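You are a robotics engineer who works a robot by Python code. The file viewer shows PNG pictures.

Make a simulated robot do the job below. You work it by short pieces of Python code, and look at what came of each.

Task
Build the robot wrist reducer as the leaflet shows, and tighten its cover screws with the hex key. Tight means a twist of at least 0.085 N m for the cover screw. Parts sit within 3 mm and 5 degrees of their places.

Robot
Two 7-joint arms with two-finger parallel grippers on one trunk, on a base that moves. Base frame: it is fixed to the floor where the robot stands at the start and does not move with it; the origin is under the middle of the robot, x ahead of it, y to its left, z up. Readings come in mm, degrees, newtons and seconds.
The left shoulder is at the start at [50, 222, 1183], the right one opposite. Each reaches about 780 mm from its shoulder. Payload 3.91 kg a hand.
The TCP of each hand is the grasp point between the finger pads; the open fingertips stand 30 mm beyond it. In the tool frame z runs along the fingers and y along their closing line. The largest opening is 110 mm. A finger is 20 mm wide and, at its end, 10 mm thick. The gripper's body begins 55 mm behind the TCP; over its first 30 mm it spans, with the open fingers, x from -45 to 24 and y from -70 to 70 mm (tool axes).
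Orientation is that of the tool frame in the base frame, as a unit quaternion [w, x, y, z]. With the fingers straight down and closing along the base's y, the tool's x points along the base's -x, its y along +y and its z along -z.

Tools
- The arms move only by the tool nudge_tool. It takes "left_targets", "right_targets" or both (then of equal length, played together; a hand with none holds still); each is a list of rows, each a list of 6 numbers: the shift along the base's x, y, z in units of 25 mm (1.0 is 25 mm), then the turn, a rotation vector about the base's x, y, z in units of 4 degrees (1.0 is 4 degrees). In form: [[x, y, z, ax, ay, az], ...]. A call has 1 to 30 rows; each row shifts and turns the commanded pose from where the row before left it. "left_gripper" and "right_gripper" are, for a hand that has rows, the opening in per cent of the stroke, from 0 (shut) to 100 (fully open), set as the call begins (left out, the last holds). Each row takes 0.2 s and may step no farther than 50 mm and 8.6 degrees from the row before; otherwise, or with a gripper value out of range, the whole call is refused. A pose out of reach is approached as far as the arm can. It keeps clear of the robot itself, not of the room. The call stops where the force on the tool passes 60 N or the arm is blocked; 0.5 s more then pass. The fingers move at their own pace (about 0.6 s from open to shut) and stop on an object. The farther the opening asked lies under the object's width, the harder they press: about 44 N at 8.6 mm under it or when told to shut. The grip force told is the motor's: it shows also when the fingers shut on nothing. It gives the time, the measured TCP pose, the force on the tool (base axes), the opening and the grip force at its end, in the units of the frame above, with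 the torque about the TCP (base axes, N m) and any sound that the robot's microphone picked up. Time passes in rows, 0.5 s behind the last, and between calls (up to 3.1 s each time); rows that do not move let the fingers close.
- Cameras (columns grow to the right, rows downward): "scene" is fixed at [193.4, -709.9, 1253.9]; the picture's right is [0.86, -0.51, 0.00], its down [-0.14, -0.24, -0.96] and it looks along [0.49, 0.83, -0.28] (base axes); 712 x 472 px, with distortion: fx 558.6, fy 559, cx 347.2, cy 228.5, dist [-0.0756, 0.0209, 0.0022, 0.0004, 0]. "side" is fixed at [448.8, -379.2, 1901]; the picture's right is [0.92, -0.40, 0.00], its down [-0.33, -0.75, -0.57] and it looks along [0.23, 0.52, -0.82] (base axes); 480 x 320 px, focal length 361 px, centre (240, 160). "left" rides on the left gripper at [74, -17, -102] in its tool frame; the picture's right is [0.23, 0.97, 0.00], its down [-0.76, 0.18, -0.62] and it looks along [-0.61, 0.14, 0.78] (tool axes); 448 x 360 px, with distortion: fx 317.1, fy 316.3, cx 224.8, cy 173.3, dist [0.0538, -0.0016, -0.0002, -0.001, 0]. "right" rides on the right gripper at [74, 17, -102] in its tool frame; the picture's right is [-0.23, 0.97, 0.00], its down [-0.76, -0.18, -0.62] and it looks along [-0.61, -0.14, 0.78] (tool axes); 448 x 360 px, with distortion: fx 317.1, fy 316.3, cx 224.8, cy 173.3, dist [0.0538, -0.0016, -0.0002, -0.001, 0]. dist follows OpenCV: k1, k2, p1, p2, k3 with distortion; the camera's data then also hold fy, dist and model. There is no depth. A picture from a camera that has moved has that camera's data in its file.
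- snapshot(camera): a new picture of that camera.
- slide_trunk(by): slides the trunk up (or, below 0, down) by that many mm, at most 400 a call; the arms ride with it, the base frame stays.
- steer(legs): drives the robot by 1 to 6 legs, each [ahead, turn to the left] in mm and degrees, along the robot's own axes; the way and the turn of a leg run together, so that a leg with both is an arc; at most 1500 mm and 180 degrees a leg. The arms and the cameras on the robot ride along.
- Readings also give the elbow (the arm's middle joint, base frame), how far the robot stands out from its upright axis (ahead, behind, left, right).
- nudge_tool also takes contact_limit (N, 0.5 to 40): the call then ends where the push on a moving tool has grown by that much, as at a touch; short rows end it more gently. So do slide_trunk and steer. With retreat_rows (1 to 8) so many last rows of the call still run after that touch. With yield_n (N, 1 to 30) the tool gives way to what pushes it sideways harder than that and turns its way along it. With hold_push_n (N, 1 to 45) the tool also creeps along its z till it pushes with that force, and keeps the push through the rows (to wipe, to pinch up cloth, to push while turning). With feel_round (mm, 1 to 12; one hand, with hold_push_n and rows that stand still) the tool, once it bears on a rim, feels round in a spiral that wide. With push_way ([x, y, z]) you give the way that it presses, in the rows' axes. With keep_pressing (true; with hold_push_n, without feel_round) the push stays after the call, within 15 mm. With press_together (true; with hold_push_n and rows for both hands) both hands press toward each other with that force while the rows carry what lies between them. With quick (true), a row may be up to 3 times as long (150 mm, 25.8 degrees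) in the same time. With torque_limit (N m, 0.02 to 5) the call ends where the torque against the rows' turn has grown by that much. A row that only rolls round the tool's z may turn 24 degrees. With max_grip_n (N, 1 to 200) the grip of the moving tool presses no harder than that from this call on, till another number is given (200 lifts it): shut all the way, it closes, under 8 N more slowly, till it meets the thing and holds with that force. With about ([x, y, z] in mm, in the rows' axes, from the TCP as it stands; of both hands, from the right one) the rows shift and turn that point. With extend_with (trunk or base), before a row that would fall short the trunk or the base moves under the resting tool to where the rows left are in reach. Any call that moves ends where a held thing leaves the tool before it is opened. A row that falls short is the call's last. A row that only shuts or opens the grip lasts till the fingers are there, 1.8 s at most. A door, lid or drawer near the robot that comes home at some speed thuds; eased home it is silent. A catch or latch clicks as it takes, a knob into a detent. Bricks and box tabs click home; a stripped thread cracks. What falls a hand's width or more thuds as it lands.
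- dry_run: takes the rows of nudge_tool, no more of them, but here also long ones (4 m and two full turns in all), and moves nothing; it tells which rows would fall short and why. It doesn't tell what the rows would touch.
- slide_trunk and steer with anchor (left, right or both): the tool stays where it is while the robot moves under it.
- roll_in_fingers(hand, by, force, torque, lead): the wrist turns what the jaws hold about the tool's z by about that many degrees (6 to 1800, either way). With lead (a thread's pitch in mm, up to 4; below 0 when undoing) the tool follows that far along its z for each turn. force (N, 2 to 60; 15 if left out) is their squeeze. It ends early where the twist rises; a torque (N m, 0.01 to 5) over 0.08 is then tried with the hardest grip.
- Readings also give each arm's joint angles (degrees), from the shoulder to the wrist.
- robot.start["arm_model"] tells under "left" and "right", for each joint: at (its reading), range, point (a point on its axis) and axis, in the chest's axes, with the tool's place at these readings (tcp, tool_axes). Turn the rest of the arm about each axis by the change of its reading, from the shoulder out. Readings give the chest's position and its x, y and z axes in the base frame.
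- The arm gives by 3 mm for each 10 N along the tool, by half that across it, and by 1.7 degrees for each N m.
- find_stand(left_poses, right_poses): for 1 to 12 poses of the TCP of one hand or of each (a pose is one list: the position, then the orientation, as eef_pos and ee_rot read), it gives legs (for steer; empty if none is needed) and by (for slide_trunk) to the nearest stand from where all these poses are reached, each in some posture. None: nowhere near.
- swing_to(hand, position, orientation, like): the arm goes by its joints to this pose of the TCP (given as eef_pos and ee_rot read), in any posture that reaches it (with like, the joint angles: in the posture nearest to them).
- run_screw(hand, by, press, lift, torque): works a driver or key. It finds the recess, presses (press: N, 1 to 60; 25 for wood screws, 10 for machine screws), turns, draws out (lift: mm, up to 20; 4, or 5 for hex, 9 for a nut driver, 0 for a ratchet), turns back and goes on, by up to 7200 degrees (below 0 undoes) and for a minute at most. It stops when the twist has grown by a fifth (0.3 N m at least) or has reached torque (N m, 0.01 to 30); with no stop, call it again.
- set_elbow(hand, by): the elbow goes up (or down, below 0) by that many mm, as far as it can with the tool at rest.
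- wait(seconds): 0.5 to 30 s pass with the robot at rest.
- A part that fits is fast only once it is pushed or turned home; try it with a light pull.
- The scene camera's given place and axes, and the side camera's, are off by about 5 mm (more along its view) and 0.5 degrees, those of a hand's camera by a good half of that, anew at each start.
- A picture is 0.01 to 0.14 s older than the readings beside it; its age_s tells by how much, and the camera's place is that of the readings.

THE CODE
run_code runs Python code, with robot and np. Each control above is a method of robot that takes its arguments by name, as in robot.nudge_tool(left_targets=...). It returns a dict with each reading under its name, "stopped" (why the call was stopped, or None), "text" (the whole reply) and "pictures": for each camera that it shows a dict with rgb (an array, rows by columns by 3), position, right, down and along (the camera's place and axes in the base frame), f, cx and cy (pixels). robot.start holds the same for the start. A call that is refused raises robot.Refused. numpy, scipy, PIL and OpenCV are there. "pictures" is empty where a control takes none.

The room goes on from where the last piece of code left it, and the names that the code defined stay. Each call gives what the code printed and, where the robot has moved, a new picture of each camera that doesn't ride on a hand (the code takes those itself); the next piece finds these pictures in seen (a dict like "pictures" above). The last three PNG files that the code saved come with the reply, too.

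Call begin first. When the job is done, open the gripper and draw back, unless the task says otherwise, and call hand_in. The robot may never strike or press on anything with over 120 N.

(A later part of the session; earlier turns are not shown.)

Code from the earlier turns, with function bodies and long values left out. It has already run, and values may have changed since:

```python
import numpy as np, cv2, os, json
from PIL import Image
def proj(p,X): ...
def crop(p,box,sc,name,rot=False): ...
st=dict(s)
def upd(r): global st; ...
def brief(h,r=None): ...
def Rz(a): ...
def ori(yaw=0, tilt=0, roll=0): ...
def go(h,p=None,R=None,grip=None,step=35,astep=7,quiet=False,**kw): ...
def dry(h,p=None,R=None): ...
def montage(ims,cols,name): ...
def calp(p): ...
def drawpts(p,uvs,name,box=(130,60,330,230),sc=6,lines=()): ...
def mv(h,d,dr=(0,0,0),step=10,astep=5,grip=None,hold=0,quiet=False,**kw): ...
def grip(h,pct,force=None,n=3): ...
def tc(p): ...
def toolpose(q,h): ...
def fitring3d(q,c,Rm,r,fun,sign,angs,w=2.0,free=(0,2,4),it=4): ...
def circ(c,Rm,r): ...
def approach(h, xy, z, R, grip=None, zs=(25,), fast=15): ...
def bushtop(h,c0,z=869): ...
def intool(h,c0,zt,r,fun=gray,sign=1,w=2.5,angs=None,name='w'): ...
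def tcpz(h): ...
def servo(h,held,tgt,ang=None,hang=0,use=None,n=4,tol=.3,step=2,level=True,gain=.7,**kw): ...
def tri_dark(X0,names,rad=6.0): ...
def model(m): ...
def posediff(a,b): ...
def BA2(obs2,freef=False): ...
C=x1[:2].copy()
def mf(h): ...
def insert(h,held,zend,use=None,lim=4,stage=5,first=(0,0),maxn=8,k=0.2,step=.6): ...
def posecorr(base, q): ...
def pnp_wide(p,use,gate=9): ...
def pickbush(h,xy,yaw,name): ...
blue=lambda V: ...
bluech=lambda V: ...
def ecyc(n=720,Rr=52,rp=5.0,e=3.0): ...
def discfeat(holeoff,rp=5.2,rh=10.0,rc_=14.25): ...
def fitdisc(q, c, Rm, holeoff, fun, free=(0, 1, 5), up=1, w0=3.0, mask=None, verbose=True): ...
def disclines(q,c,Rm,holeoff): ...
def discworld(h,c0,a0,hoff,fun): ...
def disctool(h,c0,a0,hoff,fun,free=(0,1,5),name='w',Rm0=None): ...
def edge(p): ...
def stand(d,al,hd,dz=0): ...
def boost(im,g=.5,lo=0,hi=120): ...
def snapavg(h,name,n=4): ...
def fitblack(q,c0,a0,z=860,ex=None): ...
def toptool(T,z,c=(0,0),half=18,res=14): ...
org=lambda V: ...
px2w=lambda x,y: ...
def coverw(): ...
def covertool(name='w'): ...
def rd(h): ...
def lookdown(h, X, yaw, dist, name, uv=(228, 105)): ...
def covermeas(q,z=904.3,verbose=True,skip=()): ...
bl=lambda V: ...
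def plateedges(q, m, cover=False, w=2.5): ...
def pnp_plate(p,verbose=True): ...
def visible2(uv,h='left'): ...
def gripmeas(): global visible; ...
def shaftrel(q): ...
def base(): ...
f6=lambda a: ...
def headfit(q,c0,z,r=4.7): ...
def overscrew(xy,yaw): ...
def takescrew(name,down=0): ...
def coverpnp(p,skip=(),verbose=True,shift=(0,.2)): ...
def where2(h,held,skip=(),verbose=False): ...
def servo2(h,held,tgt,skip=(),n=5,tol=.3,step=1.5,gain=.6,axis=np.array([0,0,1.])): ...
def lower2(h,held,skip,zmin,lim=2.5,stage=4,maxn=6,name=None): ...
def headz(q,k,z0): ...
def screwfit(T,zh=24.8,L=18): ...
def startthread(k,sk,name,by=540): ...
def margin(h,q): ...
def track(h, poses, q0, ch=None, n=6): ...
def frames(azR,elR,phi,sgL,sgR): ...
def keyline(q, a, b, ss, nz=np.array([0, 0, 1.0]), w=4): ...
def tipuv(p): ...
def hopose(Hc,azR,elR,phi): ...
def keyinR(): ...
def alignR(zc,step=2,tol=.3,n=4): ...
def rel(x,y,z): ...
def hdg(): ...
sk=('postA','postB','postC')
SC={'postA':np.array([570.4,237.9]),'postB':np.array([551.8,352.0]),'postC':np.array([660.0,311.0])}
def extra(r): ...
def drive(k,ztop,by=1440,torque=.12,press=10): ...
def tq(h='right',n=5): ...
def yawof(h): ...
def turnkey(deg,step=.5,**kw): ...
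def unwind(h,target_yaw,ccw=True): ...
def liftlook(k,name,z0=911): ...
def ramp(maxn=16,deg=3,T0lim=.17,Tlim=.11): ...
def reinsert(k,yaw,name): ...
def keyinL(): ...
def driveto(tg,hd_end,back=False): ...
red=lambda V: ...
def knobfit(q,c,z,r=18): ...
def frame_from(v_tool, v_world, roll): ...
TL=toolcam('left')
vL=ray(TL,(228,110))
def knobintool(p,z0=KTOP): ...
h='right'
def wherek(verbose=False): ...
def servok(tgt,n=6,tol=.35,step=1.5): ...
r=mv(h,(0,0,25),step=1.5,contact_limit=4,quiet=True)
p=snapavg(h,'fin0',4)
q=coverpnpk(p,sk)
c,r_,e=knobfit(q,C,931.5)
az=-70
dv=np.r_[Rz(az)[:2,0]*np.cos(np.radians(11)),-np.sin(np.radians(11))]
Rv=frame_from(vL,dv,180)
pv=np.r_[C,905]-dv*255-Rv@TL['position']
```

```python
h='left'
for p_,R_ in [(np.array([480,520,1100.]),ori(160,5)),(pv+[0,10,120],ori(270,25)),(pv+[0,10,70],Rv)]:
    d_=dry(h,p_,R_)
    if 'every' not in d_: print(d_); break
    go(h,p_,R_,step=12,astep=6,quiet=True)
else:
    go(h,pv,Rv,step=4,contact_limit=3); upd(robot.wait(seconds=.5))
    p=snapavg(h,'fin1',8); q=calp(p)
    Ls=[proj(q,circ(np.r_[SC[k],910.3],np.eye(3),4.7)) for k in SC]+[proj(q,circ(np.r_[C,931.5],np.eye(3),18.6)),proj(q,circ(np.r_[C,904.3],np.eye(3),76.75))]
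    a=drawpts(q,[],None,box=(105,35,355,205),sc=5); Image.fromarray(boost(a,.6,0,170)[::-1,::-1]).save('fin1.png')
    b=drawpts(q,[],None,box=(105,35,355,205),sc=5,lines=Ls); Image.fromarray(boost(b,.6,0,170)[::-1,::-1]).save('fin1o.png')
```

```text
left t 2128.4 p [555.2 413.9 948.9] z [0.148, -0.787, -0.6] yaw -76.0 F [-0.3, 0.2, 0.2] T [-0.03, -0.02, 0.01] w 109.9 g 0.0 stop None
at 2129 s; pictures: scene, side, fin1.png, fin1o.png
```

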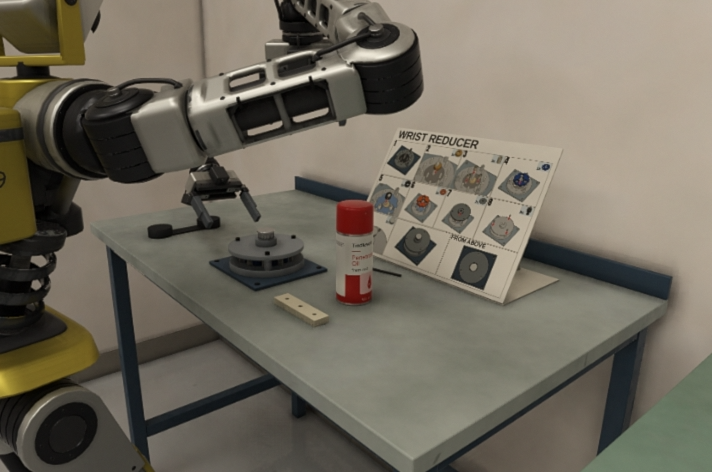

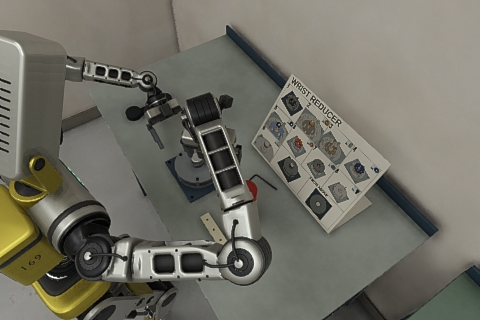

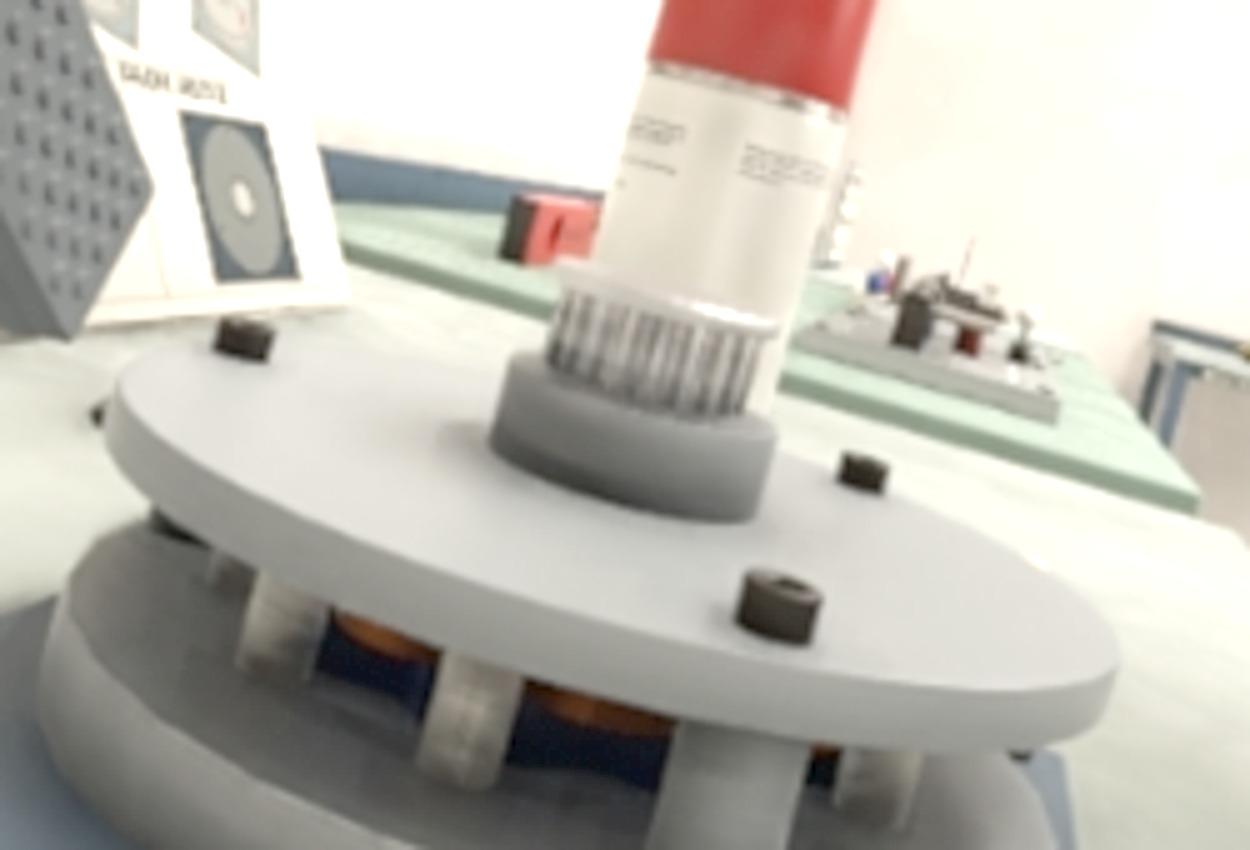

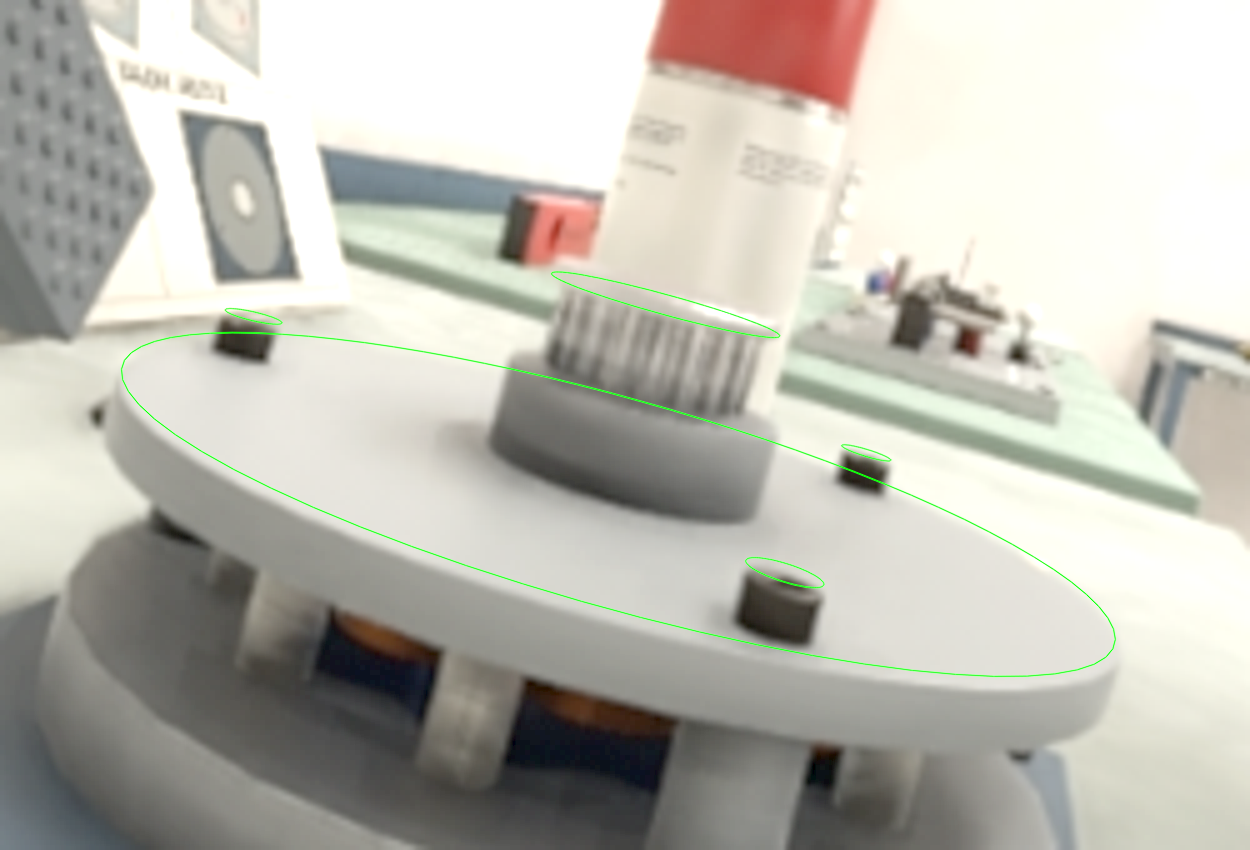

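```python
go('left',pv+[0,20,90],Rv,step=8,quiet=True)
go('left',pv+[-20,40,150],ori(270,25),step=12,astep=6,quiet=True)
go('left',[450,540,1130.],ori(160,5),step=12,astep=6,quiet=True)
go('left',rel(330,300,1170),ori(hdg()+25,0),step=12,astep=6)
go('right',rel(330,-280,1180),ori(hdg()-150,-5),step=12,astep=4)
r=upd(robot.steer(legs=[[-130,0]])); print(r['stopped']); base()
upd(robot.wait(seconds=2)); brief('left'); brief('right')
s0=robot.start['pictures']['scene']['rgb']; s1=robot.snapshot(camera='scene')['pictures']['scene']['rgb']
t0=robot.start['pictures']['side']['rgb']; t1=robot.snapshot(camera='side')['pictures']['side']['rgb']
montage([s0,s1],2,'fin_scene.png'); montage([cv2.resize(t0,None,fx=1.5,fy=1.5),cv2.resize(t1,None,fx=1.5,fy=1.5)],2,'fin_side.png')
```

```text
left t 2141.7 p [ 361.3  555.7 1169.9] z [-0.003, 0.001, -1.0] yaw 47.3 F [-0.4, 0.2, 0.2] T [0.01, 0.0, -0.02] w 109.9 g 0.1 stop None
right t 2143.9 p [ 579.7   17.1 1179.3] z [0.052, 0.072, -0.996] yaw -128.2 F [-0.8, 0.8, 0.3] T [0.01, 0.02, 0.02] w 109.6 g 0.1 stop None
None
base [48.2, 100.0, 22.3] [-383.  487.] None
left t 2147.5 p [ 239.2  505.6 1170.2] z [-0.004, 0.0, -1.0] yaw 47.4 F [-1.3, 0.1, -0.2] T [0.01, 0.04, 0.01] w 109.9 g 0.1 stop None
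right t 2147.5 p [ 457.6  -32.2 1179.1] z [0.054, 0.071, -0.996] yaw -128.3 F [0.2, 0.0, 0.1] T [-0.01, 0.02, 0.01] w 109.6 g 0.0 stop None
at 2148 s; pictures: scene, side, fin_scene.png, fin_side.png
```

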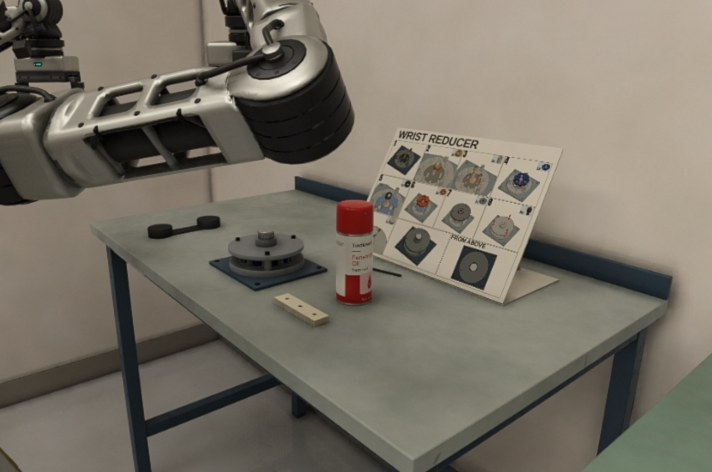

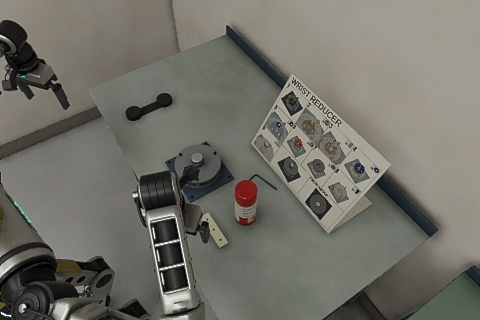

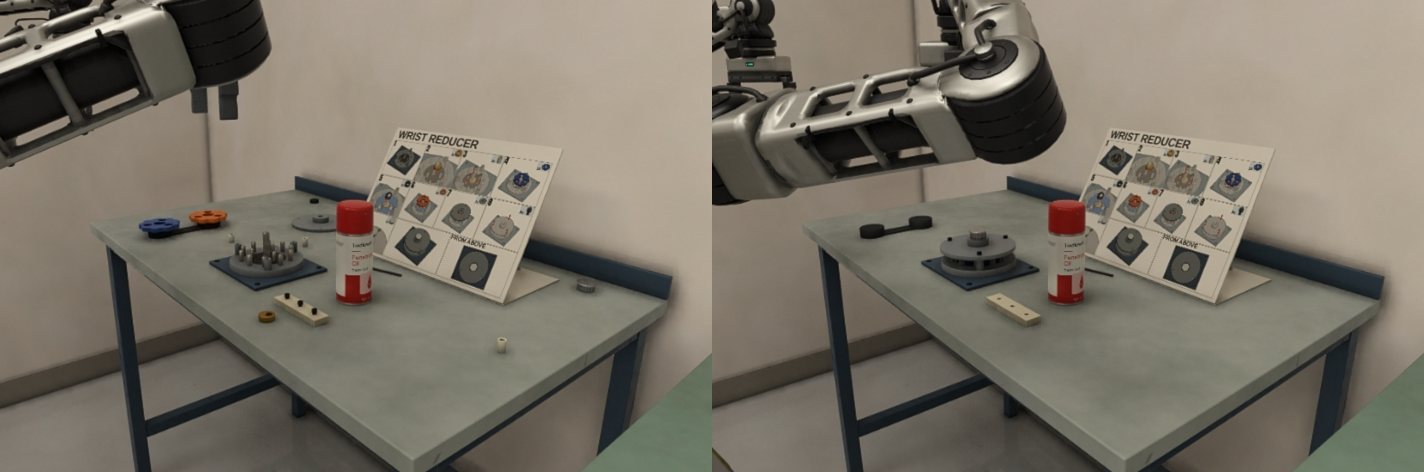

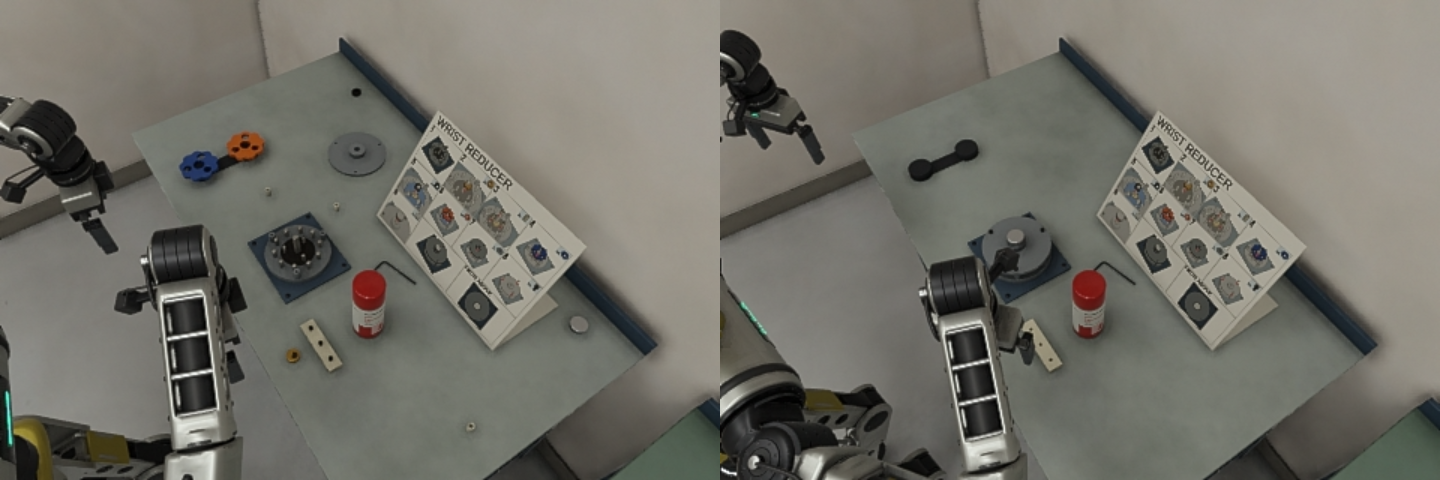

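Request:
hand_in()

```text
Handed in.
```

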